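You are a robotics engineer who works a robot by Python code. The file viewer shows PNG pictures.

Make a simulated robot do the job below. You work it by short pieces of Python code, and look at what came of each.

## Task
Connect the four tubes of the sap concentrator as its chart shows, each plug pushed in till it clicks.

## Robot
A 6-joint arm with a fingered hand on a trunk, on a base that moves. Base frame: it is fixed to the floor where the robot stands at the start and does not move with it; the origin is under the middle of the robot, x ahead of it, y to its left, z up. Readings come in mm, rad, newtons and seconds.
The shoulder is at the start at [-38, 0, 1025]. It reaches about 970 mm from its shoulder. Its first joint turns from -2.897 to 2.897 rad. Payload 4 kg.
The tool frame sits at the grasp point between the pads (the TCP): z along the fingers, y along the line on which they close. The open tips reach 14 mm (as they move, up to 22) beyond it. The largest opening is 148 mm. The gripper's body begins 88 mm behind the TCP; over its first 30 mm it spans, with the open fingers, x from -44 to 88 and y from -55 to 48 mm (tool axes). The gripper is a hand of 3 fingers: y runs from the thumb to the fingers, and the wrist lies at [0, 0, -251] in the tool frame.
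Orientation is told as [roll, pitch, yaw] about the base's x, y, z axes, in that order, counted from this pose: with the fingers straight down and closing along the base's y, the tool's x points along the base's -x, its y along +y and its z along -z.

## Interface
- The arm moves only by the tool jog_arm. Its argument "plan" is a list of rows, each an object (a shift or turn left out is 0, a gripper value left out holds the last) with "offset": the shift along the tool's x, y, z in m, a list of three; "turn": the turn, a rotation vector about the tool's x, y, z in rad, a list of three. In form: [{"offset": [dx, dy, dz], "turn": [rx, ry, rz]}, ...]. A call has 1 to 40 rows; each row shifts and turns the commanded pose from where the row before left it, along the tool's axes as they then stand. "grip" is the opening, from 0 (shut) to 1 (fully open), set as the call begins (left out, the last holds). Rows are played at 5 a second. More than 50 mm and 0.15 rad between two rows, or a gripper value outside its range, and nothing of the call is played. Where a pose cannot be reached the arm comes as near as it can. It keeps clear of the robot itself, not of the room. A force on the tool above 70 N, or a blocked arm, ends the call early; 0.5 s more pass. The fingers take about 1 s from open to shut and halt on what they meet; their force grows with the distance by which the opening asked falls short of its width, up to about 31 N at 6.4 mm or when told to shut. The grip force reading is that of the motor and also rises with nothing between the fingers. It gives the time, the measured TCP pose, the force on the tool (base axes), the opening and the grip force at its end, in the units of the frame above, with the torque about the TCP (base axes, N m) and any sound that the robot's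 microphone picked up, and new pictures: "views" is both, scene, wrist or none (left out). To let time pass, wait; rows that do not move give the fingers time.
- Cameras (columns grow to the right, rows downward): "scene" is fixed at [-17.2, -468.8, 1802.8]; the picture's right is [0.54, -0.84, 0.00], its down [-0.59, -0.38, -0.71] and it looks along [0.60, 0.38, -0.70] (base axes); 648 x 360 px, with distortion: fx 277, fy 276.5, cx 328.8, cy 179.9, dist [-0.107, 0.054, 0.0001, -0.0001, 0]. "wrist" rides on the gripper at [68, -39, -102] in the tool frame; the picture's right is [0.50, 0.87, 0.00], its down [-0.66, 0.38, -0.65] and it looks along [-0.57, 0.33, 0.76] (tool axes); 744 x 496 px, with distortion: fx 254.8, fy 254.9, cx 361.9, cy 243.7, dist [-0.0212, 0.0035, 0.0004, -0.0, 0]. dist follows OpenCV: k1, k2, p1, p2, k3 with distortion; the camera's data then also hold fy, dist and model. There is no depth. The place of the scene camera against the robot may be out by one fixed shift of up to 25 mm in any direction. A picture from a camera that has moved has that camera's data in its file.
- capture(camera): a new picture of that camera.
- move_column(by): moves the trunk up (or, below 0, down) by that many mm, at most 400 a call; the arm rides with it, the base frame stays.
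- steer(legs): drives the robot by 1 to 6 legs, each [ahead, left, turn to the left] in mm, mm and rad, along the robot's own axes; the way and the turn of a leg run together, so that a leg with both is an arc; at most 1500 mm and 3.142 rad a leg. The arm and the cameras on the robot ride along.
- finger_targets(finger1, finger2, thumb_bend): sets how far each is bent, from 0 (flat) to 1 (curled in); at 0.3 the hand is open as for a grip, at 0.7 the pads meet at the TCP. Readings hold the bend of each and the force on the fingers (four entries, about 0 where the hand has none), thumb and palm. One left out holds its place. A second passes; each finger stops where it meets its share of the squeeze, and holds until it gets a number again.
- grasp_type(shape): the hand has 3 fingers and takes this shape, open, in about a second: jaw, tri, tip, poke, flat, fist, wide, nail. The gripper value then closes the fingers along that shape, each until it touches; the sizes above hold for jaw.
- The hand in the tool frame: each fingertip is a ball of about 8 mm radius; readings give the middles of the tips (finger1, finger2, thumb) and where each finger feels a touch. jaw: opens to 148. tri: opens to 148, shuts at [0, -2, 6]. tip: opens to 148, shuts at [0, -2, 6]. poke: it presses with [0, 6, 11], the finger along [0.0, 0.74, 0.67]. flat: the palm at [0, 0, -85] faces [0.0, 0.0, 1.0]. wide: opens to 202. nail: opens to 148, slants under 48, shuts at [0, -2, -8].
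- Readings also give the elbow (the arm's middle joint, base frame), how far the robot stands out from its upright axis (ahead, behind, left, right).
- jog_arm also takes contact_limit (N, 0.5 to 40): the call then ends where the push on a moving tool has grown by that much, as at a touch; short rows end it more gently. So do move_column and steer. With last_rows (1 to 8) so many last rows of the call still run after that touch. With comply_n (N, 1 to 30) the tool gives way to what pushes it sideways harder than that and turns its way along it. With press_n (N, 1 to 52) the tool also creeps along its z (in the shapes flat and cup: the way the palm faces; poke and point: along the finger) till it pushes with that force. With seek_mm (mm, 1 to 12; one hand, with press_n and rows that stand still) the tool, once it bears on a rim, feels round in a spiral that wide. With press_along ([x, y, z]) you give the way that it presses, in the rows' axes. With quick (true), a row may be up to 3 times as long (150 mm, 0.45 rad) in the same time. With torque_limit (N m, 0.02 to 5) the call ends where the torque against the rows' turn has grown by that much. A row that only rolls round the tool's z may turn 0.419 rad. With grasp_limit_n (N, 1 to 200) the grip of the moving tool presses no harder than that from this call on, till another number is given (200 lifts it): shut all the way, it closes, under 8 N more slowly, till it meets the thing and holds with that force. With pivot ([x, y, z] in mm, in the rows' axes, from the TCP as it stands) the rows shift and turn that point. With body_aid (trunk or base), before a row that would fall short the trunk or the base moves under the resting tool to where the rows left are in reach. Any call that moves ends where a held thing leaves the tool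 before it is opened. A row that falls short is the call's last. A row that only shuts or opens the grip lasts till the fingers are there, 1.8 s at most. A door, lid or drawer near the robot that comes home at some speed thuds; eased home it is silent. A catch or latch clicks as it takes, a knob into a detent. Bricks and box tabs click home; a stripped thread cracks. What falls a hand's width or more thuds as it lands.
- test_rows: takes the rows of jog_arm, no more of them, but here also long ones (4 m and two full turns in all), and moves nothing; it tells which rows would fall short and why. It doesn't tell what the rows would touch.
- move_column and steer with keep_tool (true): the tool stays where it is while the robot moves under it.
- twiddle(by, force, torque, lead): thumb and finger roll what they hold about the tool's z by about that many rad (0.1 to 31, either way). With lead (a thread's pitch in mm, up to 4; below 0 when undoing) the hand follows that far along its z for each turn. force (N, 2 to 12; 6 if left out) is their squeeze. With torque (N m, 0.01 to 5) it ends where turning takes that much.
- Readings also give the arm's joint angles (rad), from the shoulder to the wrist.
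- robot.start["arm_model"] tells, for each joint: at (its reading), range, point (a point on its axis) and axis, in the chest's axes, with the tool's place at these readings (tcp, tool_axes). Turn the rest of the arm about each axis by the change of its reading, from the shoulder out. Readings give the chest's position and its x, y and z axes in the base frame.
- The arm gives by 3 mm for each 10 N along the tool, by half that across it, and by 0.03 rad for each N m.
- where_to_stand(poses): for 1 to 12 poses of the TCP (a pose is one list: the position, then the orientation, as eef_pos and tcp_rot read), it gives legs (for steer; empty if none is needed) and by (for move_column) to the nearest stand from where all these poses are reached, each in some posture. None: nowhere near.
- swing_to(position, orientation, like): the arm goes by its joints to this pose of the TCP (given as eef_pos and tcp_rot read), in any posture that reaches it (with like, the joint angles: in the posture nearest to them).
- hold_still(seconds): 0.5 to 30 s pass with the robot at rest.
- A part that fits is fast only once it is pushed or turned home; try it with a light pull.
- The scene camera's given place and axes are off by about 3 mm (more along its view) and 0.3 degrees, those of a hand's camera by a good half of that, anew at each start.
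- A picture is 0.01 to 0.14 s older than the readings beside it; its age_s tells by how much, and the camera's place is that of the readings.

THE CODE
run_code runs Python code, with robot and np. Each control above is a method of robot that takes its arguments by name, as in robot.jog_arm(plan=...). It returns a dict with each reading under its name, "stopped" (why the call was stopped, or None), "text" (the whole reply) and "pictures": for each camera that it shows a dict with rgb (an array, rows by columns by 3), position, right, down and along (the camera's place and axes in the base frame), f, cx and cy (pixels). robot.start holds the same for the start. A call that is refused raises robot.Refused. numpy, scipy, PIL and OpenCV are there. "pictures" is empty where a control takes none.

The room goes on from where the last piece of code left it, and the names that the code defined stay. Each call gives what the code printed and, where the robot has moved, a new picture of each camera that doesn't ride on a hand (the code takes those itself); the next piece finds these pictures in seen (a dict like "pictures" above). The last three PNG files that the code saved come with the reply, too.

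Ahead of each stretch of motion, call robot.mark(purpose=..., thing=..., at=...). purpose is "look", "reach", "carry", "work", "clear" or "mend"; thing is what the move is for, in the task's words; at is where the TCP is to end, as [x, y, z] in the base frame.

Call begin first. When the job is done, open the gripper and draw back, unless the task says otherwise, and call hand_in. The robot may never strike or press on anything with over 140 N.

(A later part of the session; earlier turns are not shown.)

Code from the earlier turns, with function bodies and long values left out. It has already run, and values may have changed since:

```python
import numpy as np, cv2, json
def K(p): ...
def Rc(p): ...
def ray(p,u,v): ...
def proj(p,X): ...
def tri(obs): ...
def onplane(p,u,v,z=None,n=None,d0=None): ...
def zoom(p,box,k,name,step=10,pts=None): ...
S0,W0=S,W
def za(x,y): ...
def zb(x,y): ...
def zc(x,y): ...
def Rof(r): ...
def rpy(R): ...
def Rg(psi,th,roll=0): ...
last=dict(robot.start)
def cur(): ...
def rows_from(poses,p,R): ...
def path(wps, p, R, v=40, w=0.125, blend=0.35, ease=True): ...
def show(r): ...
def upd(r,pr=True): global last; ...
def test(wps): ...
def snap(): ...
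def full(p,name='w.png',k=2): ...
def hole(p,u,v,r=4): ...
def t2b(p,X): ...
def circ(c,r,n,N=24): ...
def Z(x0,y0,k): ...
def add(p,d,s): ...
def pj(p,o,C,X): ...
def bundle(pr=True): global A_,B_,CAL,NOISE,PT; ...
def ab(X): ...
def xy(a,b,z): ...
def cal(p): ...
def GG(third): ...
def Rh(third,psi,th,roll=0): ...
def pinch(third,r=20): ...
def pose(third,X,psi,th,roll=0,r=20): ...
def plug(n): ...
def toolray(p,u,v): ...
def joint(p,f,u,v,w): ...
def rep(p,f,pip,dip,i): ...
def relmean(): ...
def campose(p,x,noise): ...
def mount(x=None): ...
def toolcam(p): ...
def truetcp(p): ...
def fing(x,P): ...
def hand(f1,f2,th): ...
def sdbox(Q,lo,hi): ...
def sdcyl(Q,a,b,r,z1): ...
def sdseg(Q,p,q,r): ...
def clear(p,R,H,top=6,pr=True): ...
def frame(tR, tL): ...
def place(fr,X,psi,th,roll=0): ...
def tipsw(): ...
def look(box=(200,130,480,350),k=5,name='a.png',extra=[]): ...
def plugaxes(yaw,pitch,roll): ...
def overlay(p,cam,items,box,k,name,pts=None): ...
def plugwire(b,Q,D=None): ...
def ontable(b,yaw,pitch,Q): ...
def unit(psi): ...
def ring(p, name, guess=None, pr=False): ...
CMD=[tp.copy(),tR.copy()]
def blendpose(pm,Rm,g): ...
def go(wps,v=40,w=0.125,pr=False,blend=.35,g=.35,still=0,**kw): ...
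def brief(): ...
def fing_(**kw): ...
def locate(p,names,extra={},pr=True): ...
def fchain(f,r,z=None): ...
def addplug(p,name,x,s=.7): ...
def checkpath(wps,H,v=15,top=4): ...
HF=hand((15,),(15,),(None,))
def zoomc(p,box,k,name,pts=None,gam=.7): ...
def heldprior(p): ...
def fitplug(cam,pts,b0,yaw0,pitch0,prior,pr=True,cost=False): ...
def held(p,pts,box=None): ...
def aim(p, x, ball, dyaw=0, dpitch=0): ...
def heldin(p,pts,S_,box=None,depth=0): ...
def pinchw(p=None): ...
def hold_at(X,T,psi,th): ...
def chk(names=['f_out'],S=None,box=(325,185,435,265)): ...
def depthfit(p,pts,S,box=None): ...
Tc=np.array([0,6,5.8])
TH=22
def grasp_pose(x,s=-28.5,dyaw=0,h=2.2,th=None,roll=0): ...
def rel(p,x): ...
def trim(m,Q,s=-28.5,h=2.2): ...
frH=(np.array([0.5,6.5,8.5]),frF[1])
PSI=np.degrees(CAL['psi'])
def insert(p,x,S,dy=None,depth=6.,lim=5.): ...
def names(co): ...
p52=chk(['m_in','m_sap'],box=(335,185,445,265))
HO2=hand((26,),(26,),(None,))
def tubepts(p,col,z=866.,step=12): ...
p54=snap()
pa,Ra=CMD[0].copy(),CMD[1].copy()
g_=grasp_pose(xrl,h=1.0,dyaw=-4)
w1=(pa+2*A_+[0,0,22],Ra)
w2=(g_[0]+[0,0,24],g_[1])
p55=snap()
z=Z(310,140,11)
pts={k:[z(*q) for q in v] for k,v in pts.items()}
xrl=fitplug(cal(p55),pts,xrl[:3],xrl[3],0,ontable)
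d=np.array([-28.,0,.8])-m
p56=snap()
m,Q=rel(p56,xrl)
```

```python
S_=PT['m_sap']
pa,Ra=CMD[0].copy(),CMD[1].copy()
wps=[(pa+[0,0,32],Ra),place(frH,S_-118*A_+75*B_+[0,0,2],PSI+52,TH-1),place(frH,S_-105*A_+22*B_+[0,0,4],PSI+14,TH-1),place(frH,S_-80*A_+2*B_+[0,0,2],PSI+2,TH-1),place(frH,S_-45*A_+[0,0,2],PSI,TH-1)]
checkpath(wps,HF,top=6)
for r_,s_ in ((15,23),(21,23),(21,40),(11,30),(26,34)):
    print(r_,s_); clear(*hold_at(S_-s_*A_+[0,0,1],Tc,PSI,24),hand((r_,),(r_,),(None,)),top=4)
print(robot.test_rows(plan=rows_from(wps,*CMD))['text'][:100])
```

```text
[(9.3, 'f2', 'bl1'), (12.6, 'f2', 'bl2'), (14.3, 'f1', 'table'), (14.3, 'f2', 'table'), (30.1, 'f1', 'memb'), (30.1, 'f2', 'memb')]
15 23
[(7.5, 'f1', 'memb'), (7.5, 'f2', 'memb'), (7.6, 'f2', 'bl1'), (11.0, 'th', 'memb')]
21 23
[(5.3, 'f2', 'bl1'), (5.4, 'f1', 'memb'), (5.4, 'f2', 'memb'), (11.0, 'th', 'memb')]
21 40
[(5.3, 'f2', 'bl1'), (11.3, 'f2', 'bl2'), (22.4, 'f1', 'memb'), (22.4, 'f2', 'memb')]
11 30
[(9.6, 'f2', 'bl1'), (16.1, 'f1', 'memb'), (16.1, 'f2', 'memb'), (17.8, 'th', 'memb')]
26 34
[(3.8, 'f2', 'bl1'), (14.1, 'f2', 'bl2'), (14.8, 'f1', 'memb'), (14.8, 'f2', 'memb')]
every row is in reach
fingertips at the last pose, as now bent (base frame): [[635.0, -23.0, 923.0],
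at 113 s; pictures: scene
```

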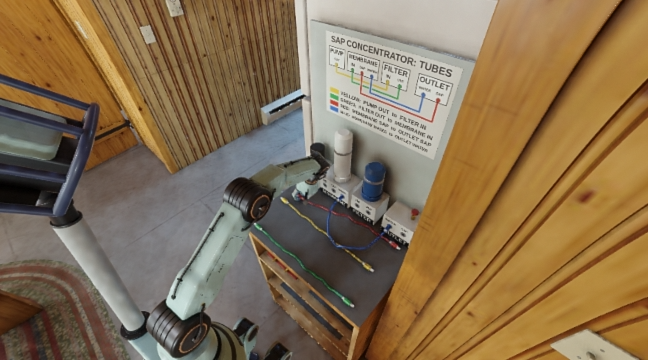

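```python
robot.mark(purpose='carry',thing='red plug (left end) to MEMBRANE SAP',at=list(wps[-1][0]))
go(wps,v=18,w=.115)
p58=snap(); full(p58)
try: locate(p58,['m_in','pump'])
except Exception as e: print(e)
zoomc(p58,(325,185,435,265),12,'a.png',pts=proj(cal(p58),[S_]))
```

```text
err [ 0.2 -2.3 -1.6] [-1.2  4.8 -1.6] t 117.2 F(ab) [-1.   0.2  0.6] ff [13.0, 12.9, 0.0, 0.0, 0.0, 0.0] tips [[12.1, 7.8, 7.8], [-14.1, 6.9, 7.4], [-0.3, 27.8, -37.8]]
   >> touch: [[7.6, 7.5, 8.4], [-8.5, 7.1, 8.8], -]
operands could not be broadcast together with shapes (0,) (2,)
at 117 s; pictures: scene, w.png, a.png
```

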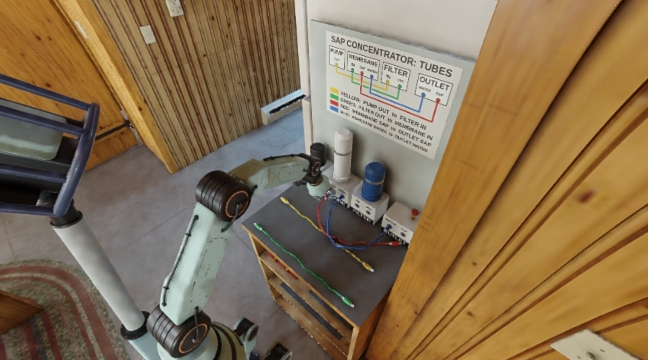

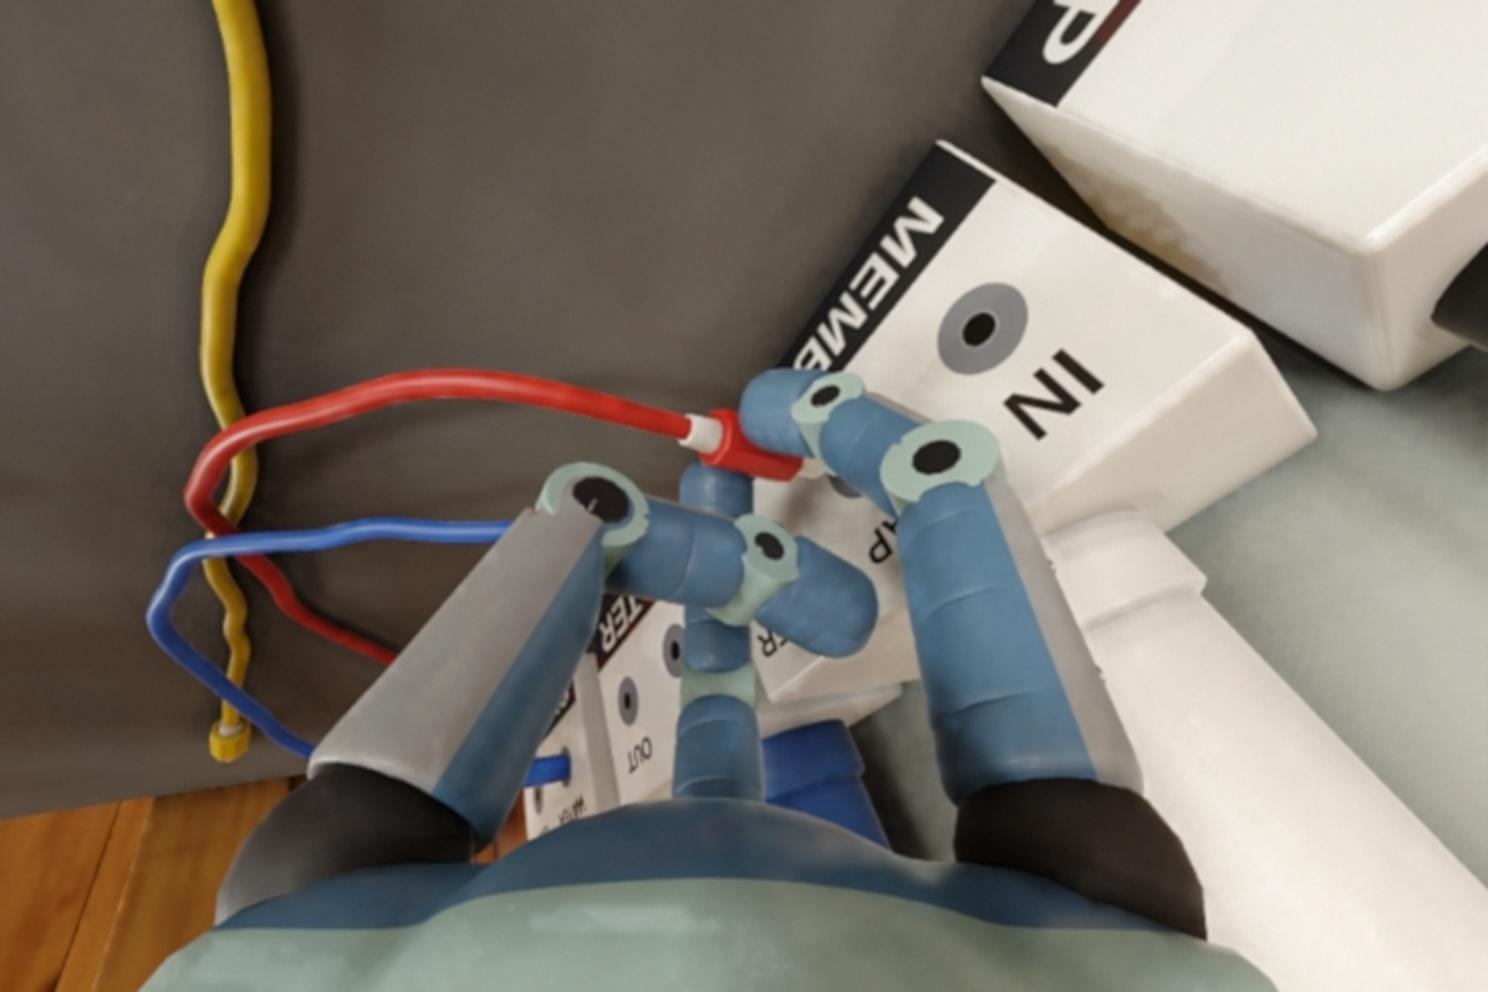

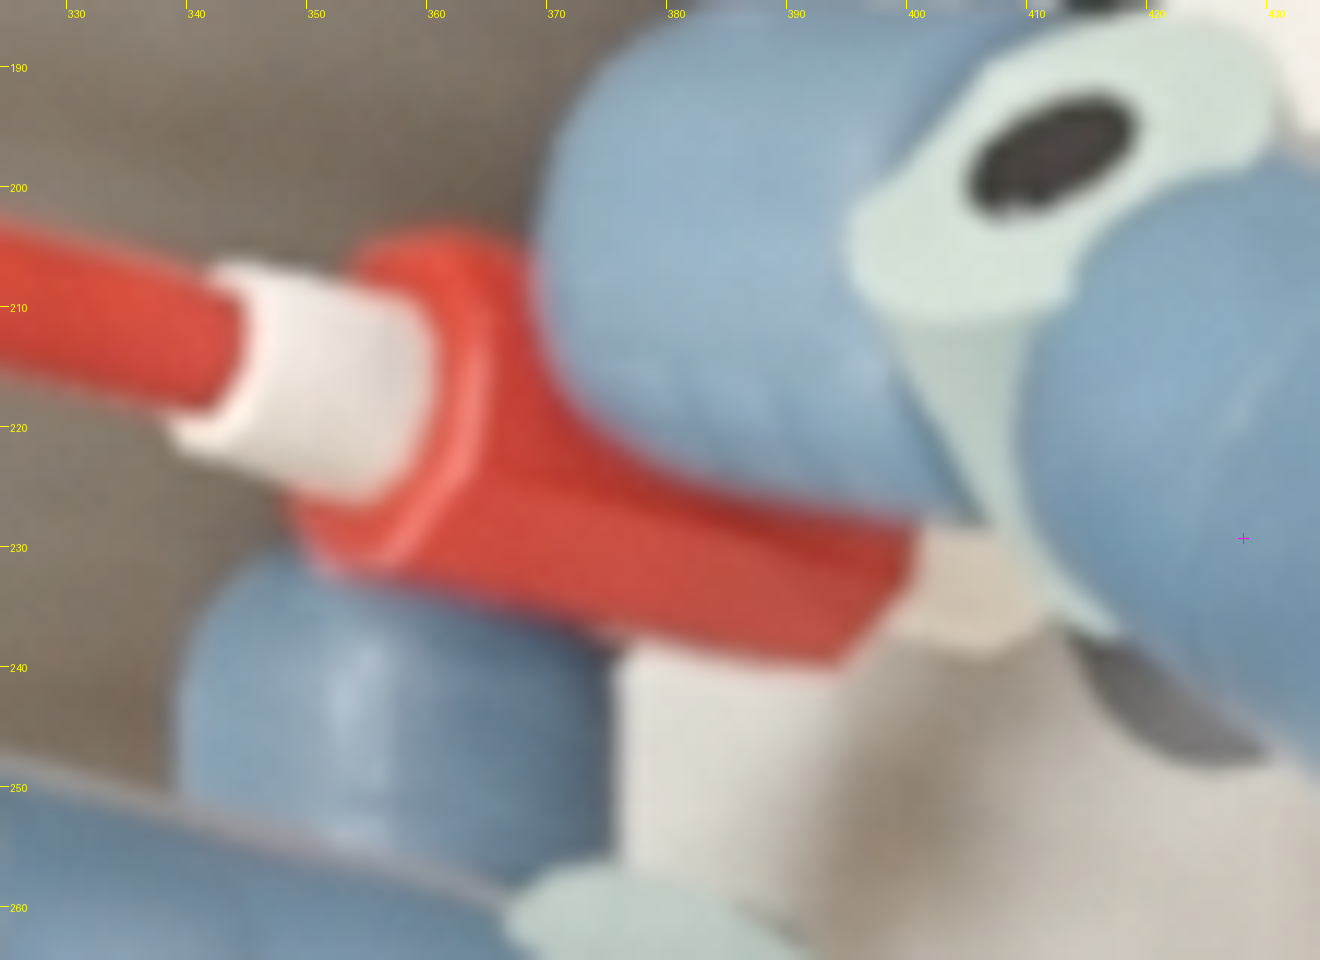

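```python
locate(p58,['m_in','f_out'])
z=Z(325,185,12)
pts=dict(body=[(420,590),(760,668)], col=[(290,270),(260,475)], colfront=[(437,370),(400,472)], colrear=[(247,340)], bodyfront=[(917,560),(880,630)], ball=[(975,657),(1030,635)])
pts={k:[z(*q) for q in v] for k,v in pts.items()}
xh=held(p58,pts,(325,185,435,265))
print(ab(xh[:3]-S_))
sc=robot.capture(camera='scene')['pictures']['scene']
zoom(sc,(290,170,430,290),8,'a.png',step=20)
```

```text
loc [ 0.5  0.4 -0.2] [ 0.3 -0.1  0.8] res [ 0.  -0.   0.3 -0.2]
fit [662.4 -43.8 921.7 -10.6   2.8] res [-0.2 -0.2 -0.4 -0.3  0.5  0.4 -0.6 -0.2 -0.1  0.3  0. ] prior [0.  0.9 0.2] sd [0.5 0.5 0.4 0.7 0.6]
ball [660.6  65.3 921.7] yaw vs panel -1.2 pitch 2.8 tips in plug frame [[-27.5, 13.1, 2.1], [-27.9, -13.1, 2.3]]
[-16.   -3.9   0.8]
at 117 s; pictures: b.png, a.png
```

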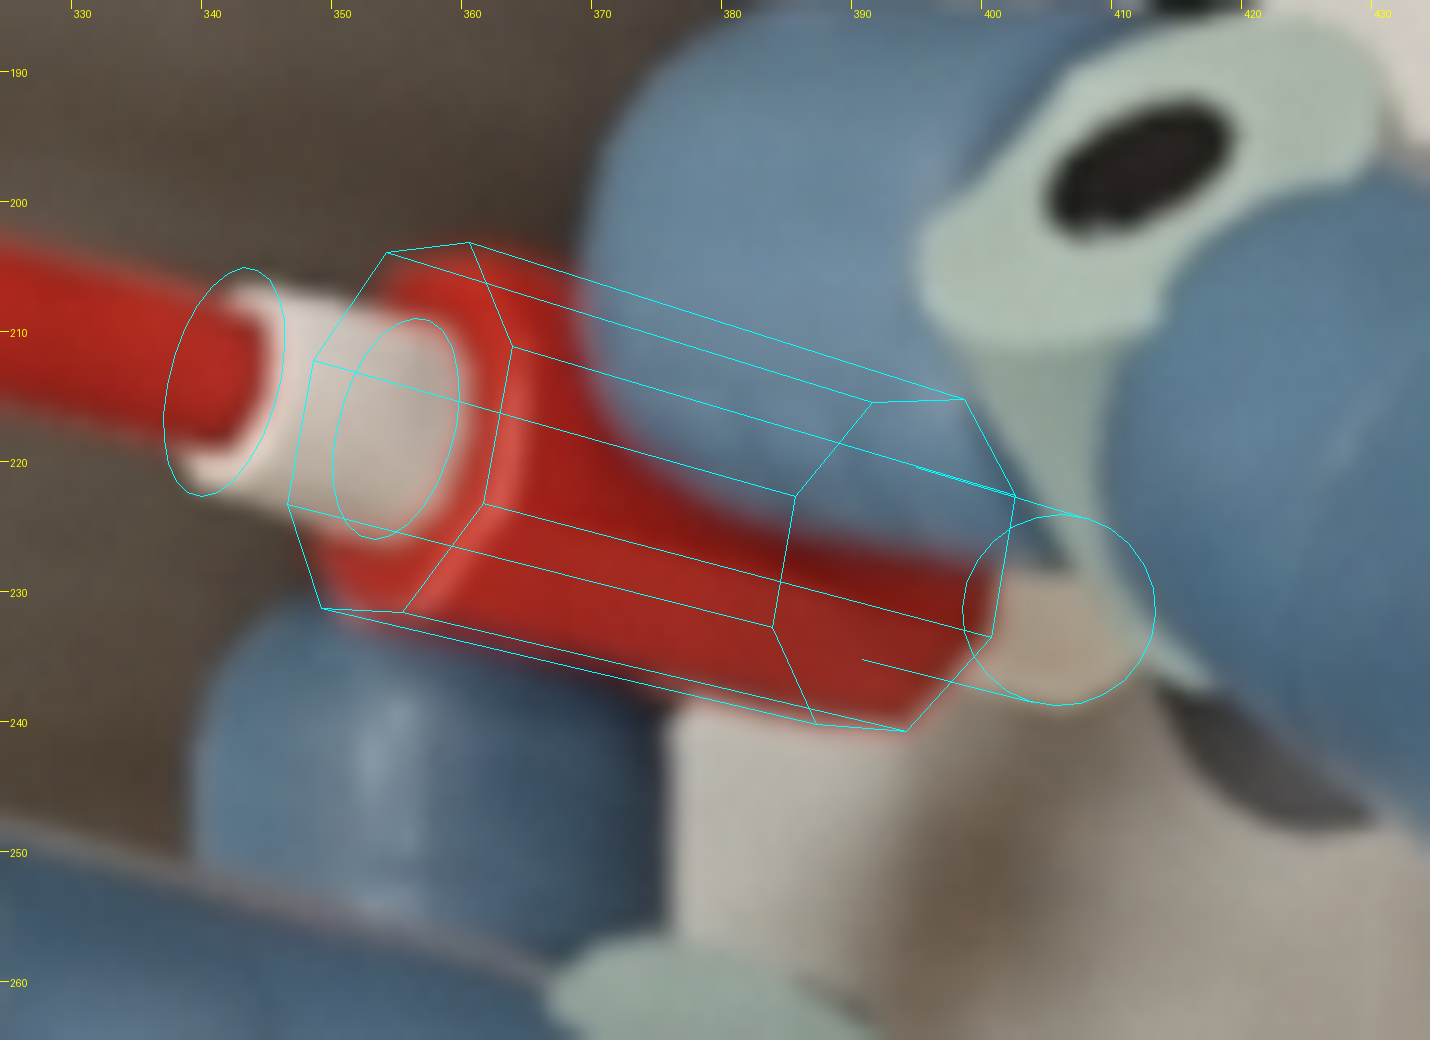

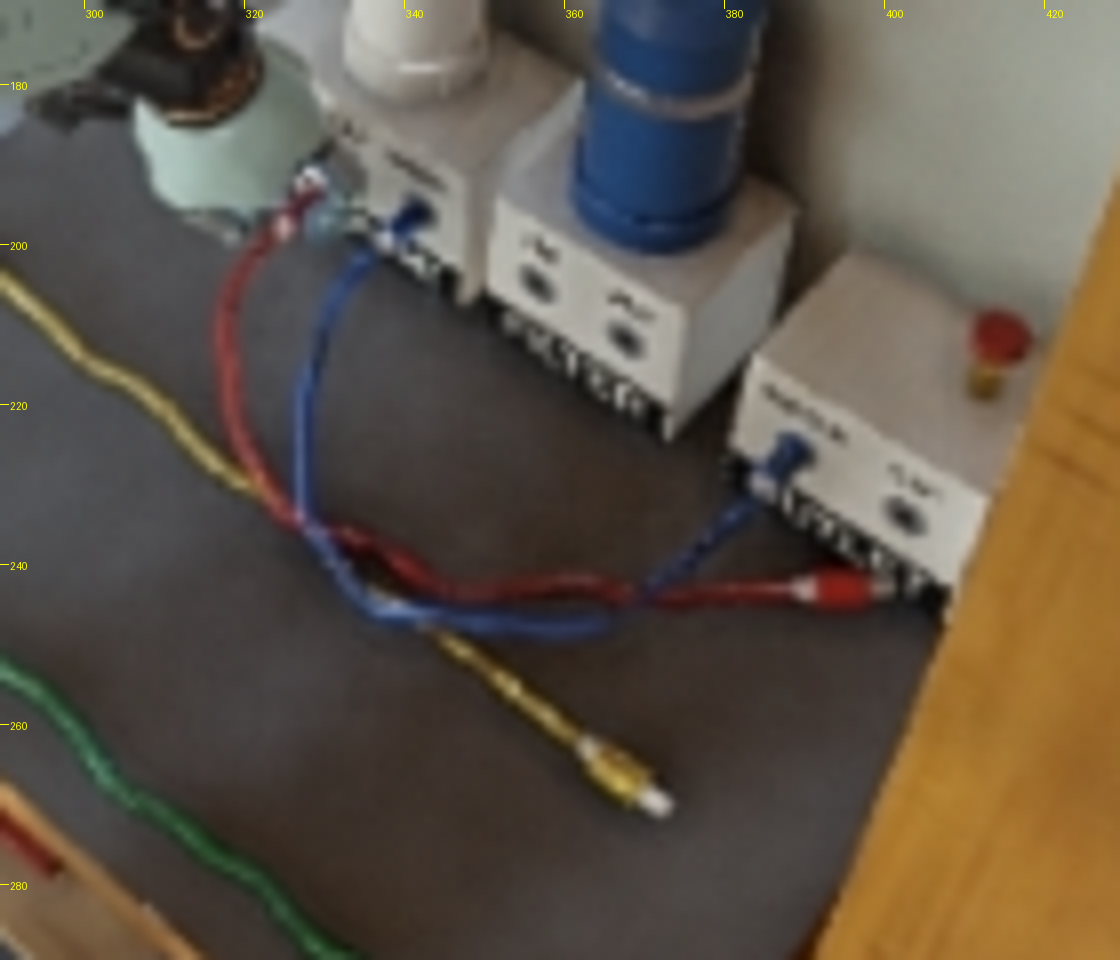

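```python
robot.mark(purpose='work',thing='red plug into MEMBRANE SAP',at=list(aim(p58,xh,S_+9*A_)[0]))
insert(p58,xh,S_,depth=9,lim=6)
p59=chk(['m_in'])
```

```text
STOPPED stopped in row 8: the force on the tool changed by as much as was asked; the commanded pose now lies on the row's line, as far along as the tool got
t 119.5 F(ab) [-2.6 -1.1 -0.7] ff [12.3, 13.1, 0.0, 0.0, 0.1, 0.0] tips [[10.6, 6.6, 7.4], [-13.5, 5.1, 6.0], [-0.3, 27.8, -37.8]]
   >> touch: [[6.1, 6.1, 8.1], [-8.0, 5.3, 6.9], -]
hand-cmd [ 0.5 -1.1  0.3] pinch-socket [-22.8   0.5   2.2] moment [0.01, 0.03, -0.02]
at 119 s; pictures: scene, a.png
```

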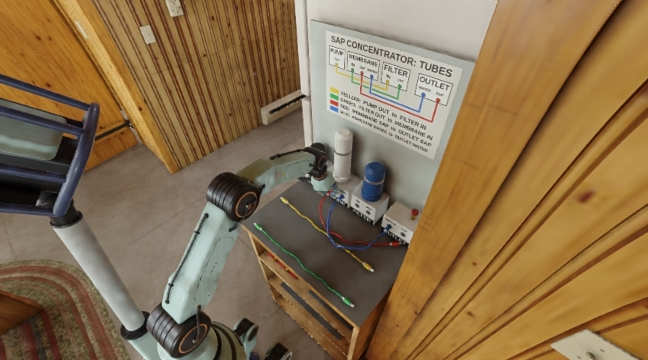

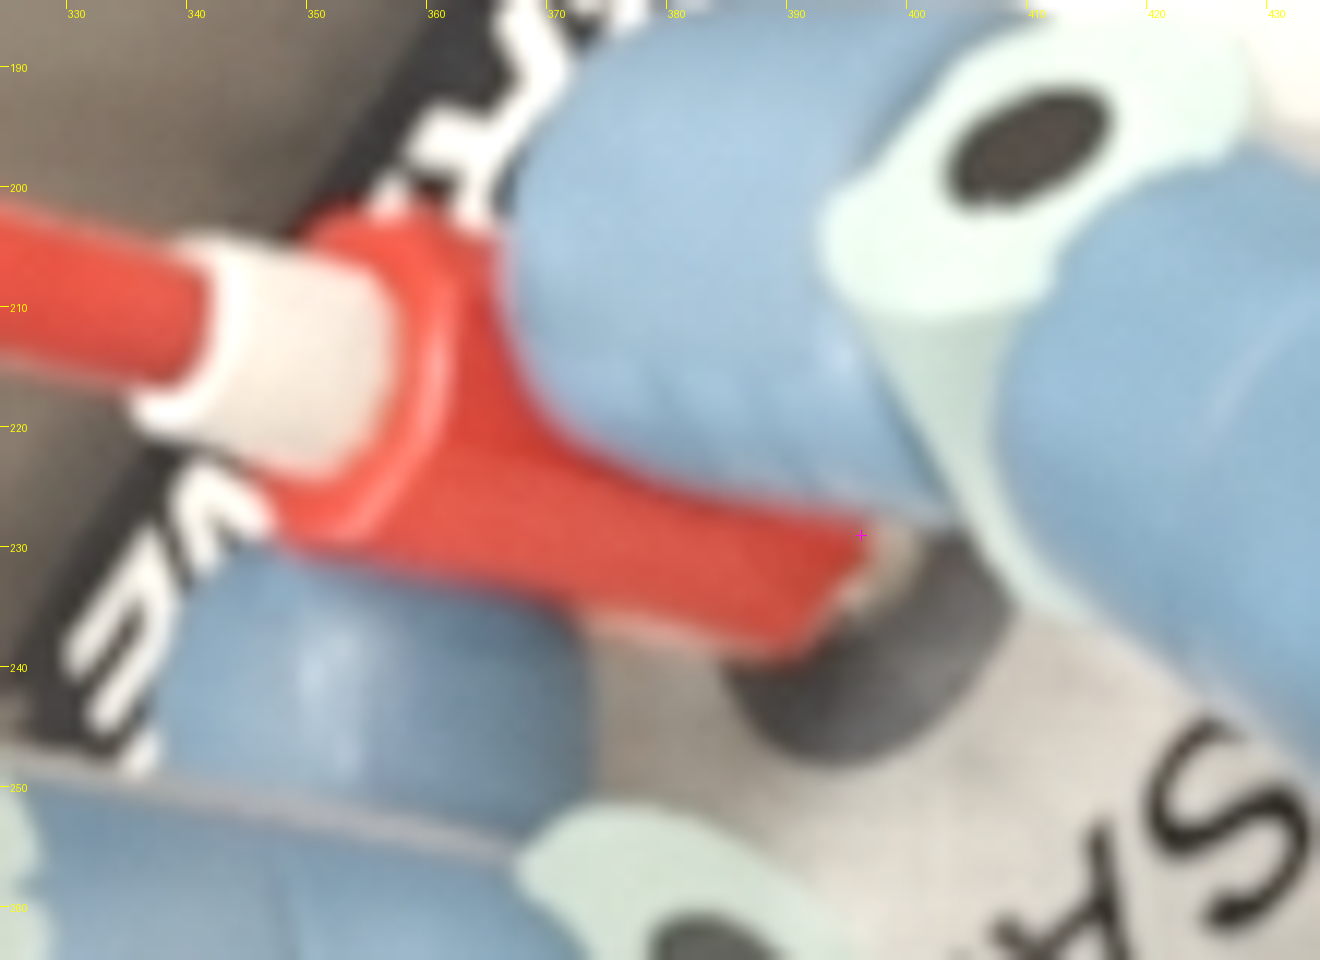

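```python
z=Z(325,185,12)
pts=dict(body=[(380,572),(740,655)], col=[(260,243),(230,445)], colfront=[(398,350),(355,450)], colrear=[(213,310)], bodyfront=[(866,555),(825,620)])
pts={k:[z(*q) for q in v] for k,v in pts.items()}
xd=depthfit(p59,pts,S_)
```

```text
fit [683.4 -43.2 920.4 -11.1  -0.7] res [ 0.1 -0.2 -0.4 -0.5  0.5  0.3 -0.4 -0.2 -0.2] prior [ 0.9 -1.2 -0.8 -0.4] sd [0.5 0.3 0.3 0.7 0.9]
ball-socket [ 4.6  0.2 -0.4] yaw -1.6634287600641322 pitch -0.7298924751979132 gap body-face 5.880666576491238
at 119 s; pictures: none, as the robot has not moved
```

```python
def collar(gap,rings,op=.635,psi=0,th=26):
    wc=hold_at(S_-(gap+35)*A_+[0,0,.8],Tc,PSI+psi,th)
    fing_(finger1=op,finger2=op)
    go([wc],v=10,w=.06,g=0)
    p=chk(rings); zoomc(p,(335,185,445,265),9,'b.png',pts=proj(cal(p),[S_])); return p
def pushhome(rings,n=20):
    fing_(finger1=.69,finger2=.69)
    T=np.array(last['fingertips']); sep=np.linalg.norm(T[0]-T[1]); p=chk(rings); e=ab(pinchw(p)[0]-S_)
    if sep>23.5 or min(last['finger_forces'][:2] if 'finger_forces' in last else last['finger forces'][:2])<1.5: print('NOT on collar',sep); return p
    go([(CMD[0]+n*A_-np.clip(e[1],-2,2)*.5*B_+[0,0,-np.clip(e[2],-2,2)*.6],CMD[1])],v=4,g=0,contact_limit=32)
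    return chk(rings)
p60=collar(5.9,['m_in'])
```

```text
t 120.6 F(ab) [-0.4 -0.2 -0.1] ff [0.0, 0.0, 0.1, 0.0, 0.1, 0.0] tips [[17.6, 10.4, 5.2], [-16.9, 10.0, 5.8], [-0.3, 27.8, -37.8]]
   bend [0.63, 0.63, 1.0]
err [ 0.5 -1.4  0.3] [0.6 3.7 4.4] t 121.9 F(ab) [0.1 0.3 0.3] ff [0.1, 0.1, 0.0, 0.1, 0.1, 0.0] tips [[17.9, 11.0, 6.8], [-16.9, 10.0, 5.8], [-0.3, 27.8, -37.8]]
hand-cmd [ 0.6 -1.2 -0.1] pinch-socket [-35.9  -0.7   0.9] moment [0.01, 0.0, 0.02]
at 122 s; pictures: scene, a.png, b.png
```

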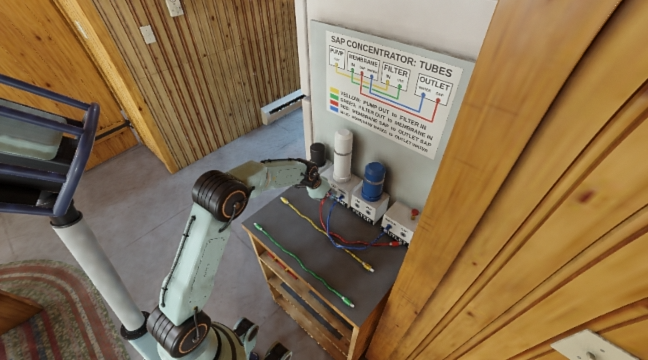

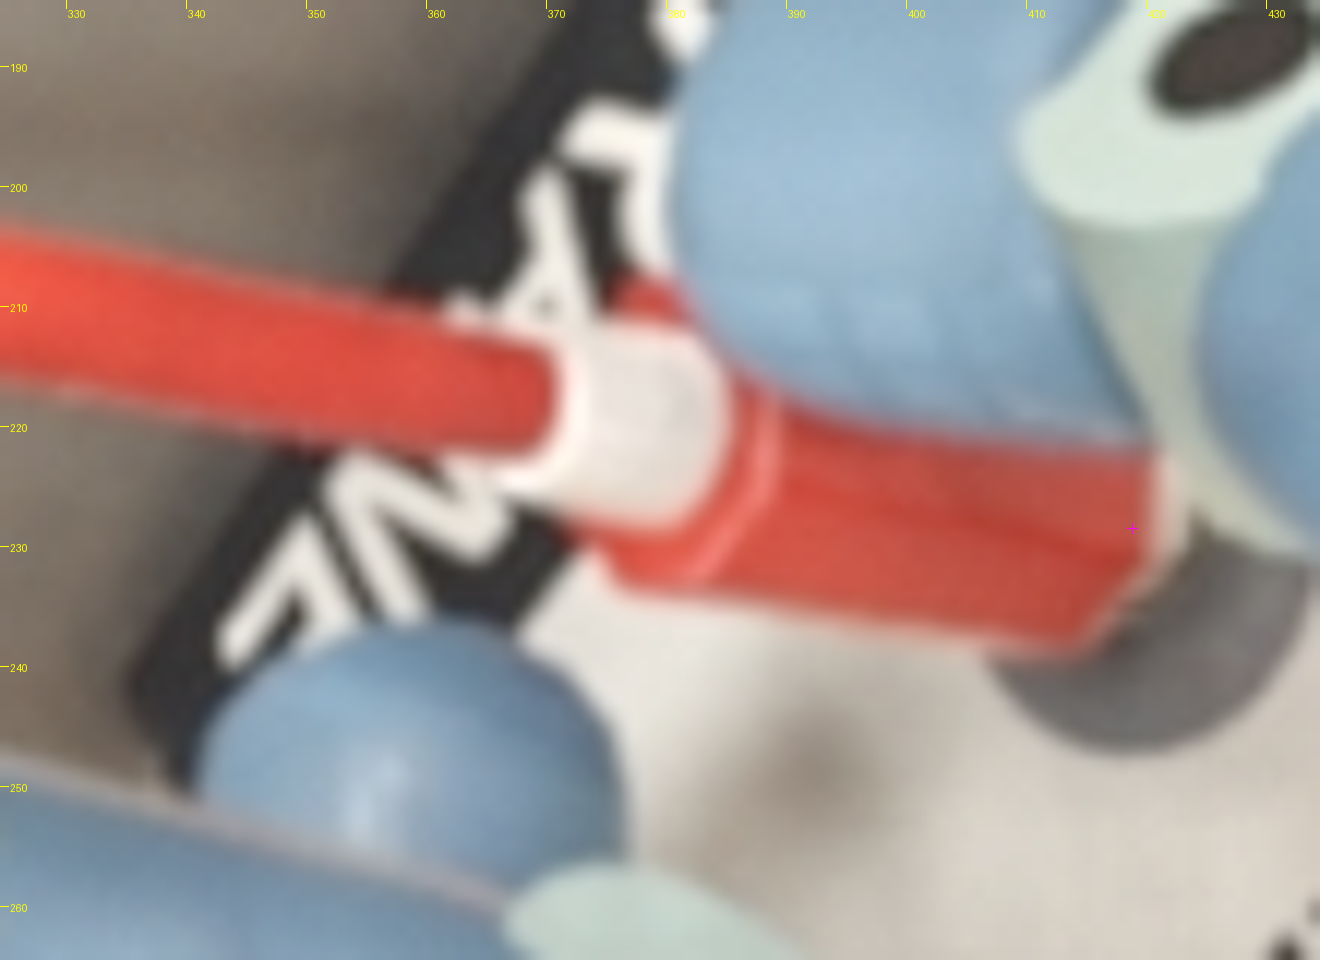

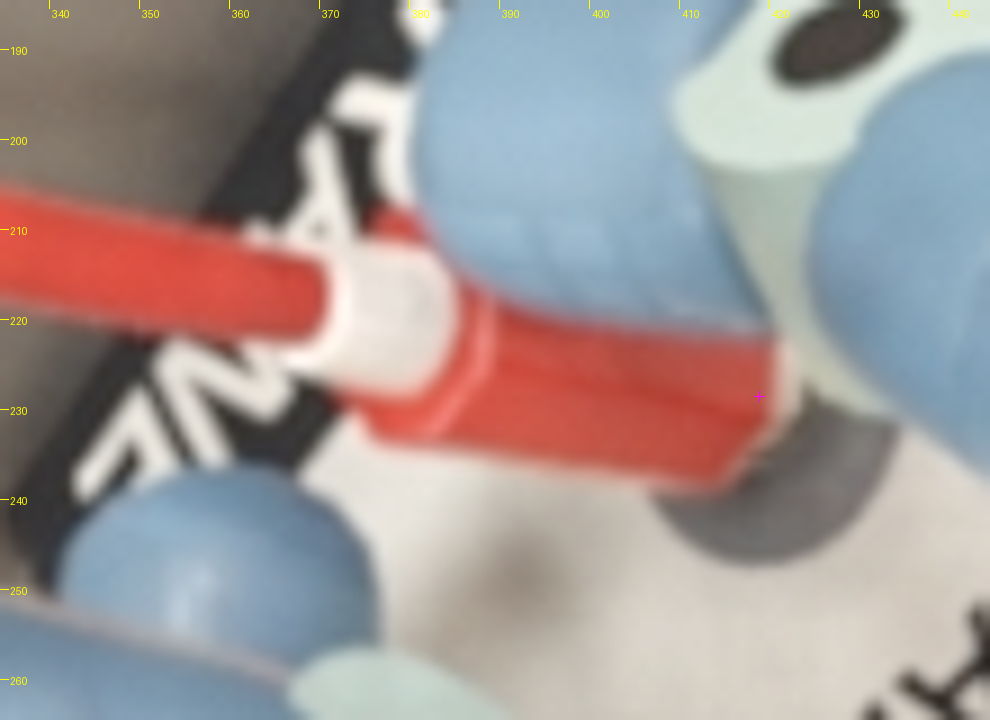

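```python
print([k for k in last if 'force' in k])
p61=pushhome(['m_in'])
```

```text
['wrist_force', 'grip_force', 'finger forces']
t 123.1 F(ab) [ 1.1 -0.1  0.4] ff [3.6, 3.8, 0.0, 0.1, 0.0, 0.0] tips [[8.9, 5.0, 5.7], [-10.3, 4.9, 6.5], [0.5, 28.0, -39.9]]
   >> touch: [[3.8, 4.1, 7.9], [-4.1, 5.4, 7.5], -]
   bend [0.69, 0.68, 1.0]
hand-cmd [ 0.8 -1.  -0.1] pinch-socket [-40.8  -1.7  -1.4] moment [-0.02, 0.0, -0.03]
err [-8.7  0.3 -0.3] [ 4.4 14.3  3.4] t 124.8 F(ab) [-19.9  -0.6   0.9] ff [10.9, 11.1, 0.0, 0.1, 0.1, 0.1] tips [[11.6, 5.7, 7.0], [-9.1, 2.7, 5.8], [-0.4, 27.4, -38.6]]
   >> touch: [[6.9, 8.7, 9.3], [-6.4, 7.5, 11.2], -]
   >> heard: snap
hand-cmd [-8.4 -0.7  0.6] pinch-socket [-30.5   1.4  -0.6] moment [-0.01, 0.12, 0.03]
at 125 s; pictures: scene, a.png
```

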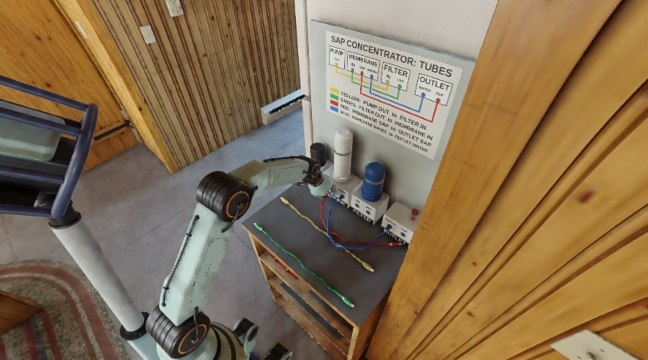

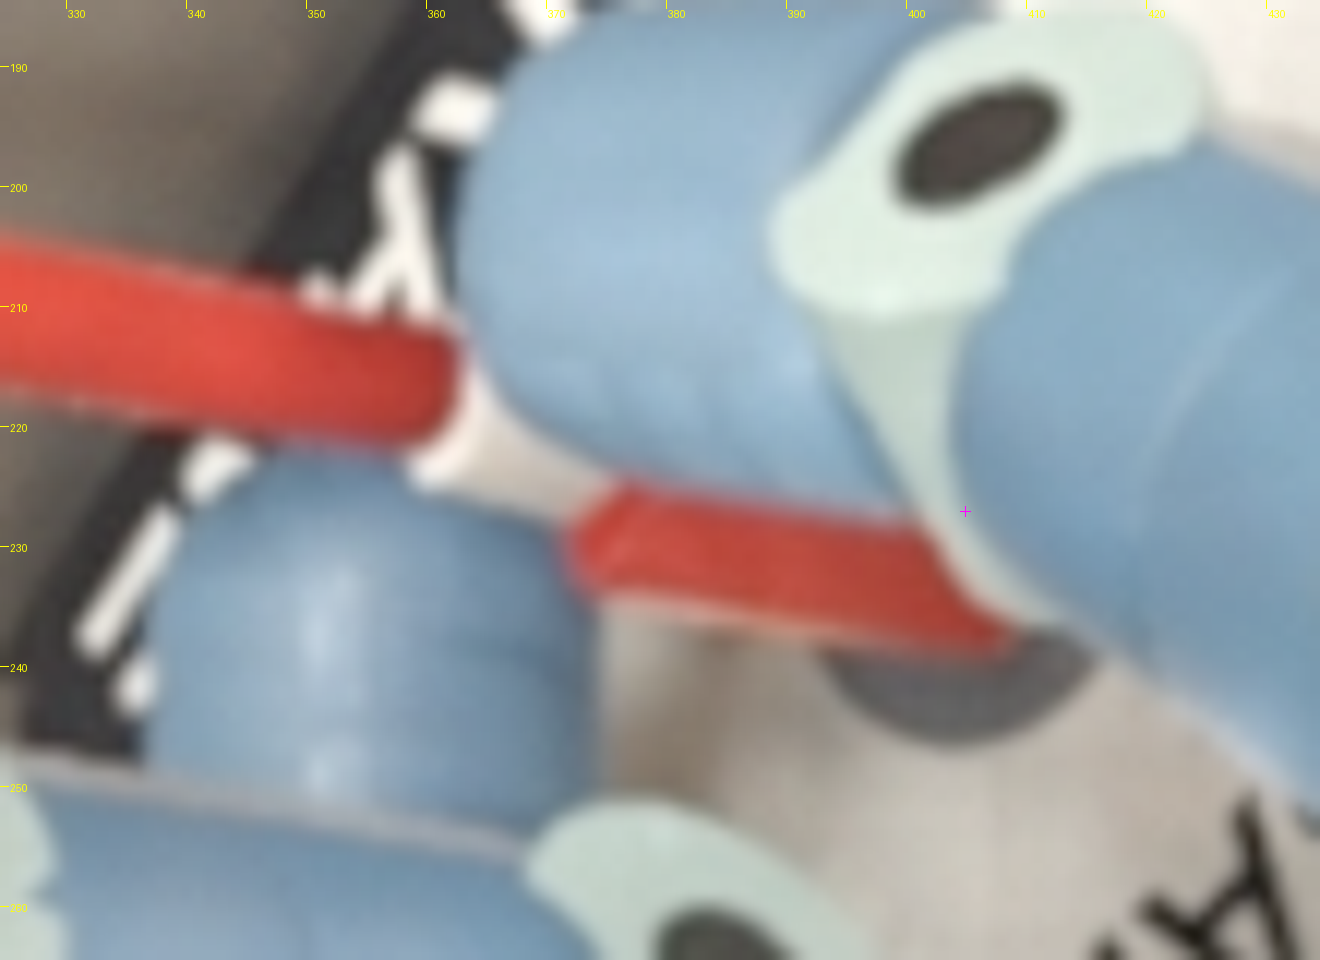

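```python
def letgo(rings,thing,op=.605):
    robot.mark(purpose='clear',thing=thing,at=list(CMD[0]-16*A_))
    go([(CMD[0]-16*A_,CMD[1])],v=8,g=0)
    fing_(finger1=op,finger2=op)
    return chk(rings,box=(335,185,445,265))
p62=letgo(['m_in'],'red plug (left end)')
sc=robot.capture(camera='scene')['pictures']['scene']
zoom(sc,(340,205,420,285),14,'b.png',step=10); full(p62)
```

```text
err [ 1.5 -0.  -1.1] [-1.7  2.1  3.4] t 126.0 F(ab) [3.3 0.  0.7] ff [0.0, 0.0, 0.0, 0.0, 0.0, 0.0] tips [[9.3, -0.2, 4.8], [-10.5, -0.7, 5.2], [0.7, 27.1, -38.4]]
t 127.3 F(ab) [ 0.8  0.2 -0.1] ff [0.1, 0.0, 0.0, 0.0, 0.0, 0.1] tips [[22.6, 12.7, 5.7], [-23.2, 12.8, 5.6], [-1.0, 27.8, -39.9]]
   bend [0.6, 0.6, 1.0]
hand-cmd [-0.3 -0.5 -0. ] pinch-socket [-31.    0.1   3.3] moment [0.04, -0.06, -0.02]
at 127 s; pictures: scene, a.png, b.png, w.png
```

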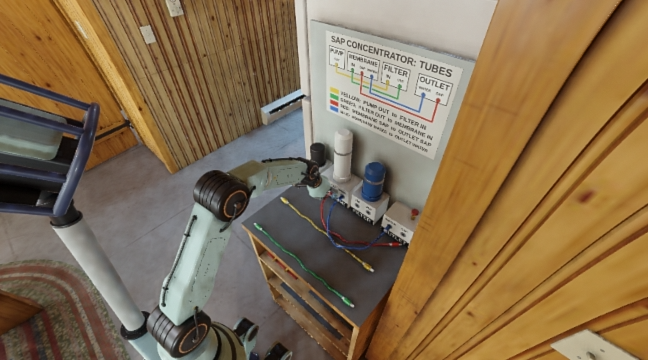

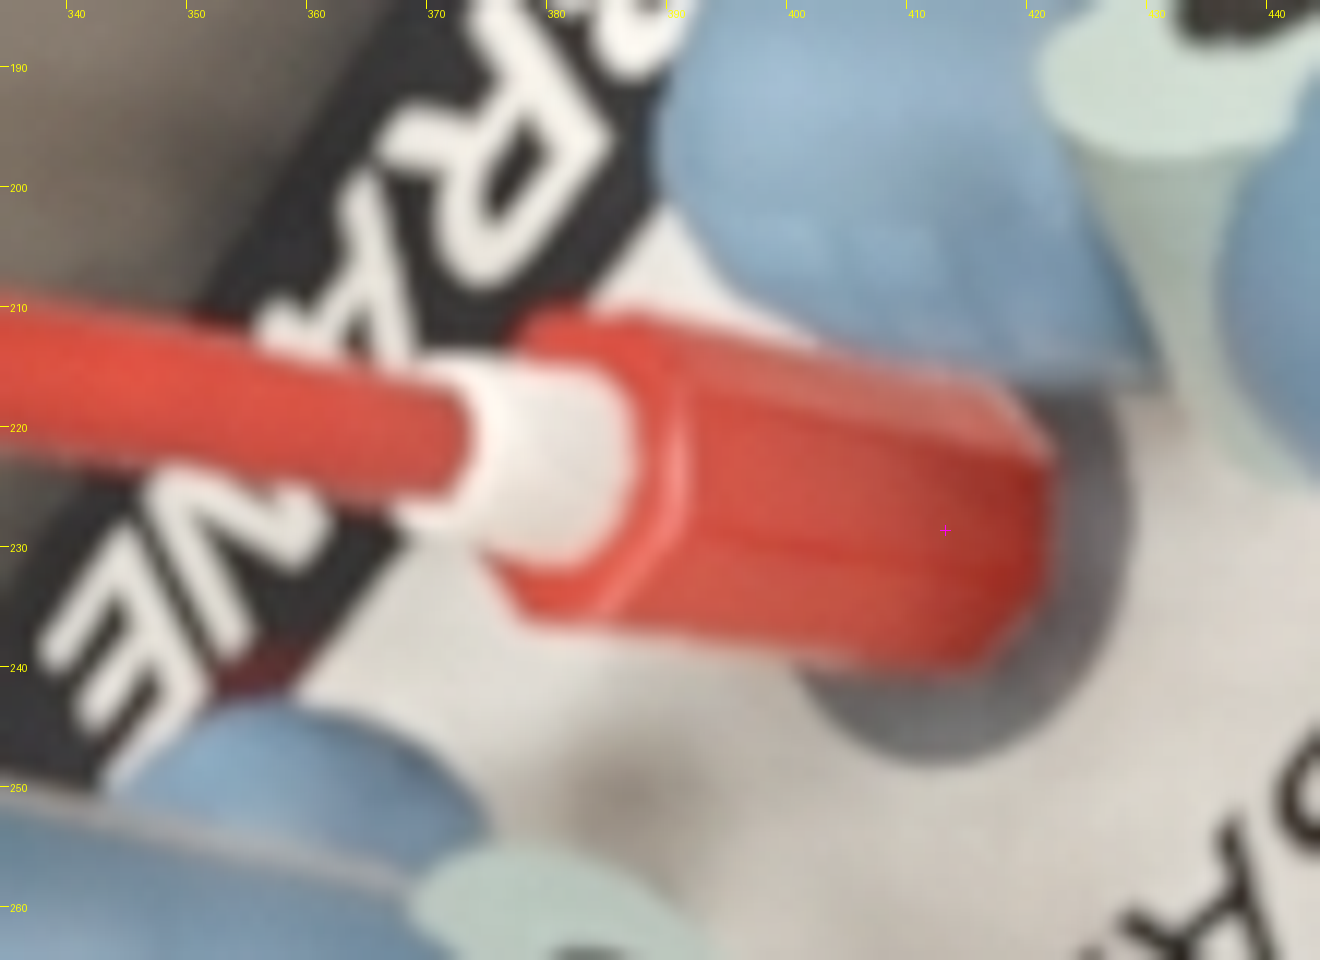

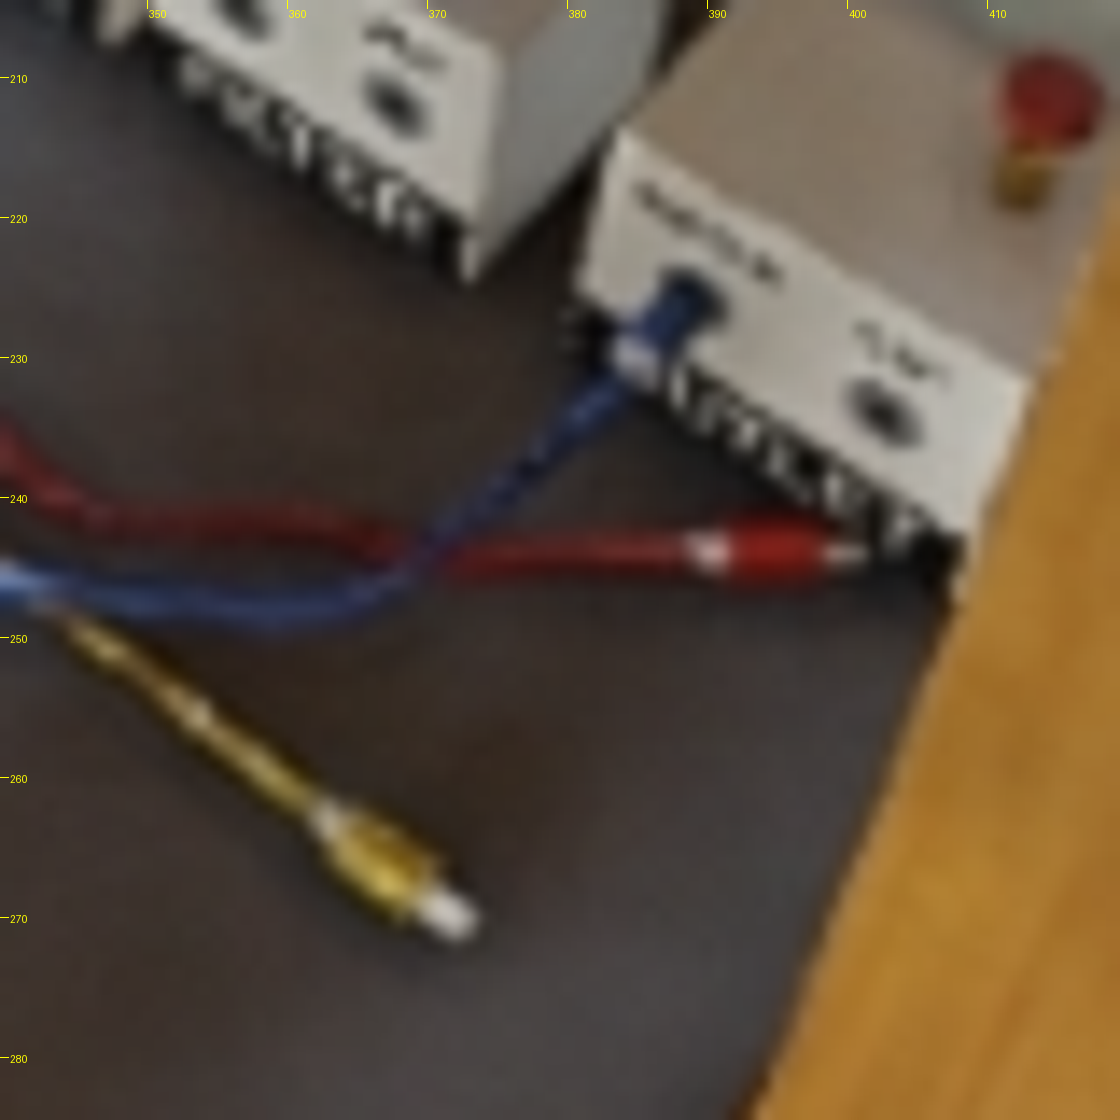

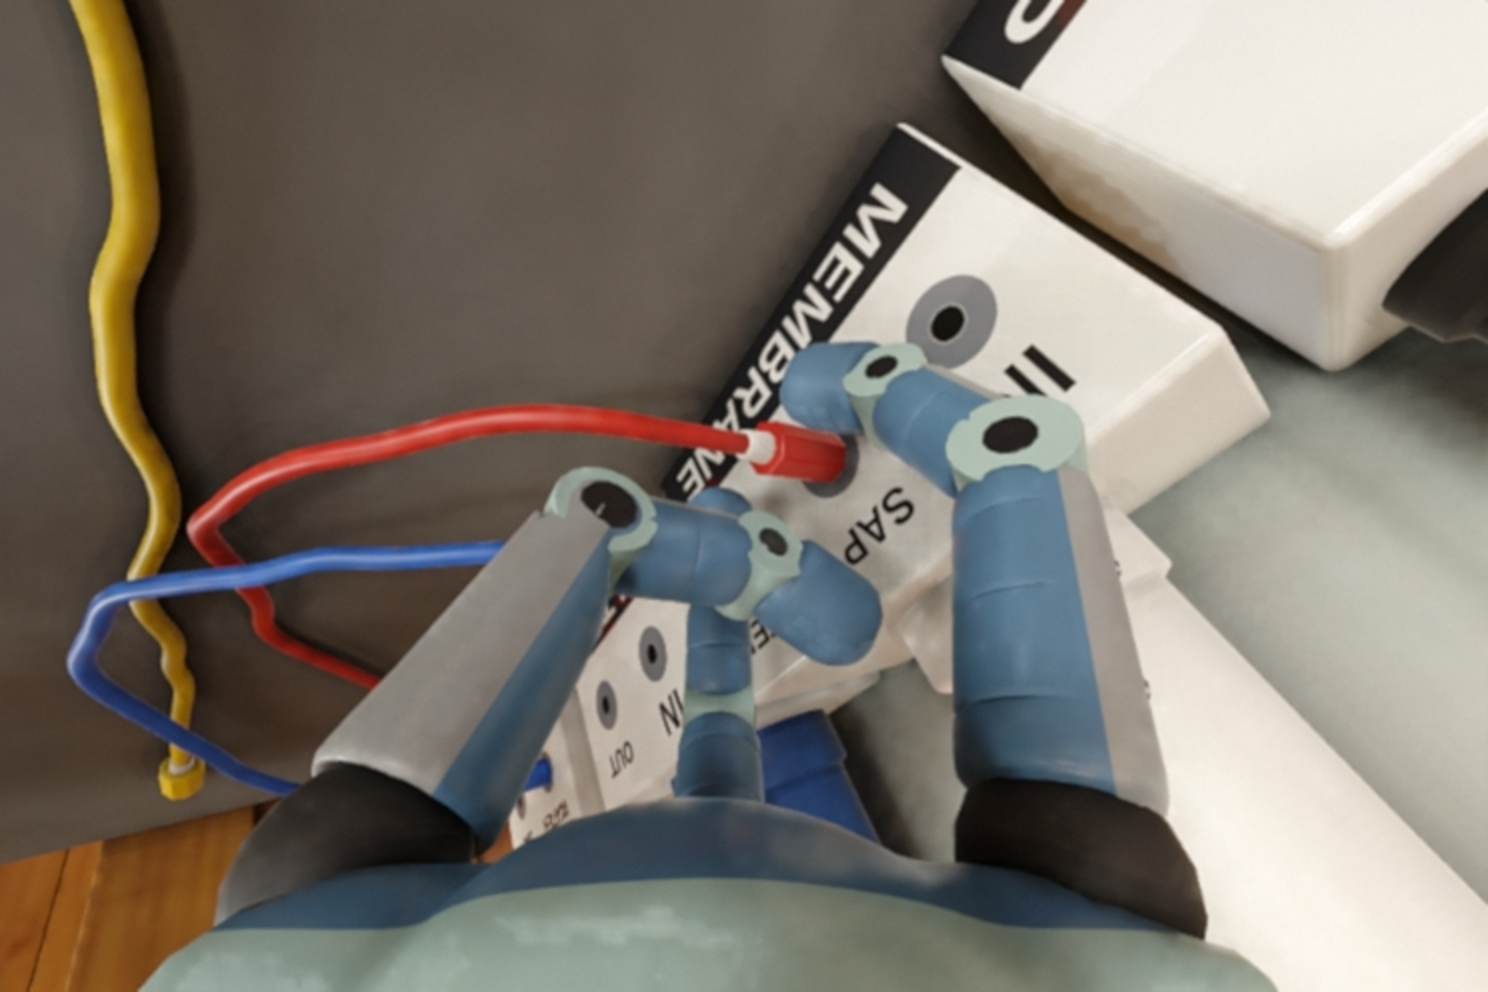

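```python
z=Z(340,205,14); cs=cal(S0)
tipR=onplane(cs,*z(868,552),z=CAL['zp']); colR=onplane(cs,*z(688,550),z=CAL['zp'])
print(ab(tipR),ab(colR),np.linalg.norm(tipR-colR)); dR_=(tipR-colR)/np.linalg.norm(tipR-colR); hd=np.degrees(np.arctan2(dR_[1],dR_[0])); print(hd-PSI)
for q in [(600,553),(500,558),(400,545),(300,522),(200,518),(100,515),(10,440)]: print('red',ab(onplane(cs,*z(*q),z=866)))
# blue tube: intersect scene rays with the wrist-picture's blue rays
def mask(p,col):
    im=p['rgb'].astype(int); r,g,b=im[...,0],im[...,1],im[...,2]
    return dict(red=(r>g+45)&(r>b+45)&(g<b+35),yellow=(r>b+70)&(g>b+55)&(g>.72*r),green=(g>r+35)&(g>b+15),blue=(b>r+60)&(b>g+40))[col]
from scipy.ndimage import distance_transform_edt as edt
def tube3(uvs,ps,col):
    out=[]
    for uv in uvs:
        zs=np.arange(864,935,1.); X=np.array([onplane(cs,*uv,z=zz) for zz in zs]); cost=np.zeros(len(zs))
        for p in ps:
            M=mask(p,col); D=edt(~M)-edt(M); w=proj(cal(p),X); ok=(w[:,0]>0)&(w[:,0]<743)&(w[:,1]>0)&(w[:,1]<495)
            cost+=np.where(ok,np.minimum(D[w[:,1].clip(0,495).astype(int),w[:,0].clip(0,743).astype(int)],8),8)
        i=cost.argmin(); out.append((*ab(X[i]).round(0),round(cost[i],1)))
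    return np.array(out)
print(tube3([z(*q) for q in [(600,395),(520,470),(440,545),(370,598),(280,612),(180,603),(80,592),(10,578)]],[p62,p58,p52],'blue'))
```

```text
[ 671.  -286.2  869.4] [ 638.9 -247.9  869.4] 49.98827925468718
-50.12063189128797
red [ 624.3 -229.1  866. ]
red [ 604.9 -209.   866. ]
red [ 590.2 -185.6  866. ]
red [ 578.  -160.1  866. ]
red [ 560.8 -138.3  866. ]
red [ 543.2 -116.8  866. ]
red [545.8 -82.  866. ]
[[ 670.  -199.   864.    24. ]
 [ 634.  -196.   864.    24. ]
 [ 599.  -193.   864.    24. ]
 [ 551.  -200.   902.     8. ]
 [ 535.  -183.   896.    -0.4]
 [ 523.  -159.   891.     3.2]
 [ 510.  -135.   886.    -2.9]
 [ 502.  -118.   884.    -2.4]]
at 127 s; pictures: none, as the robot has not moved
```

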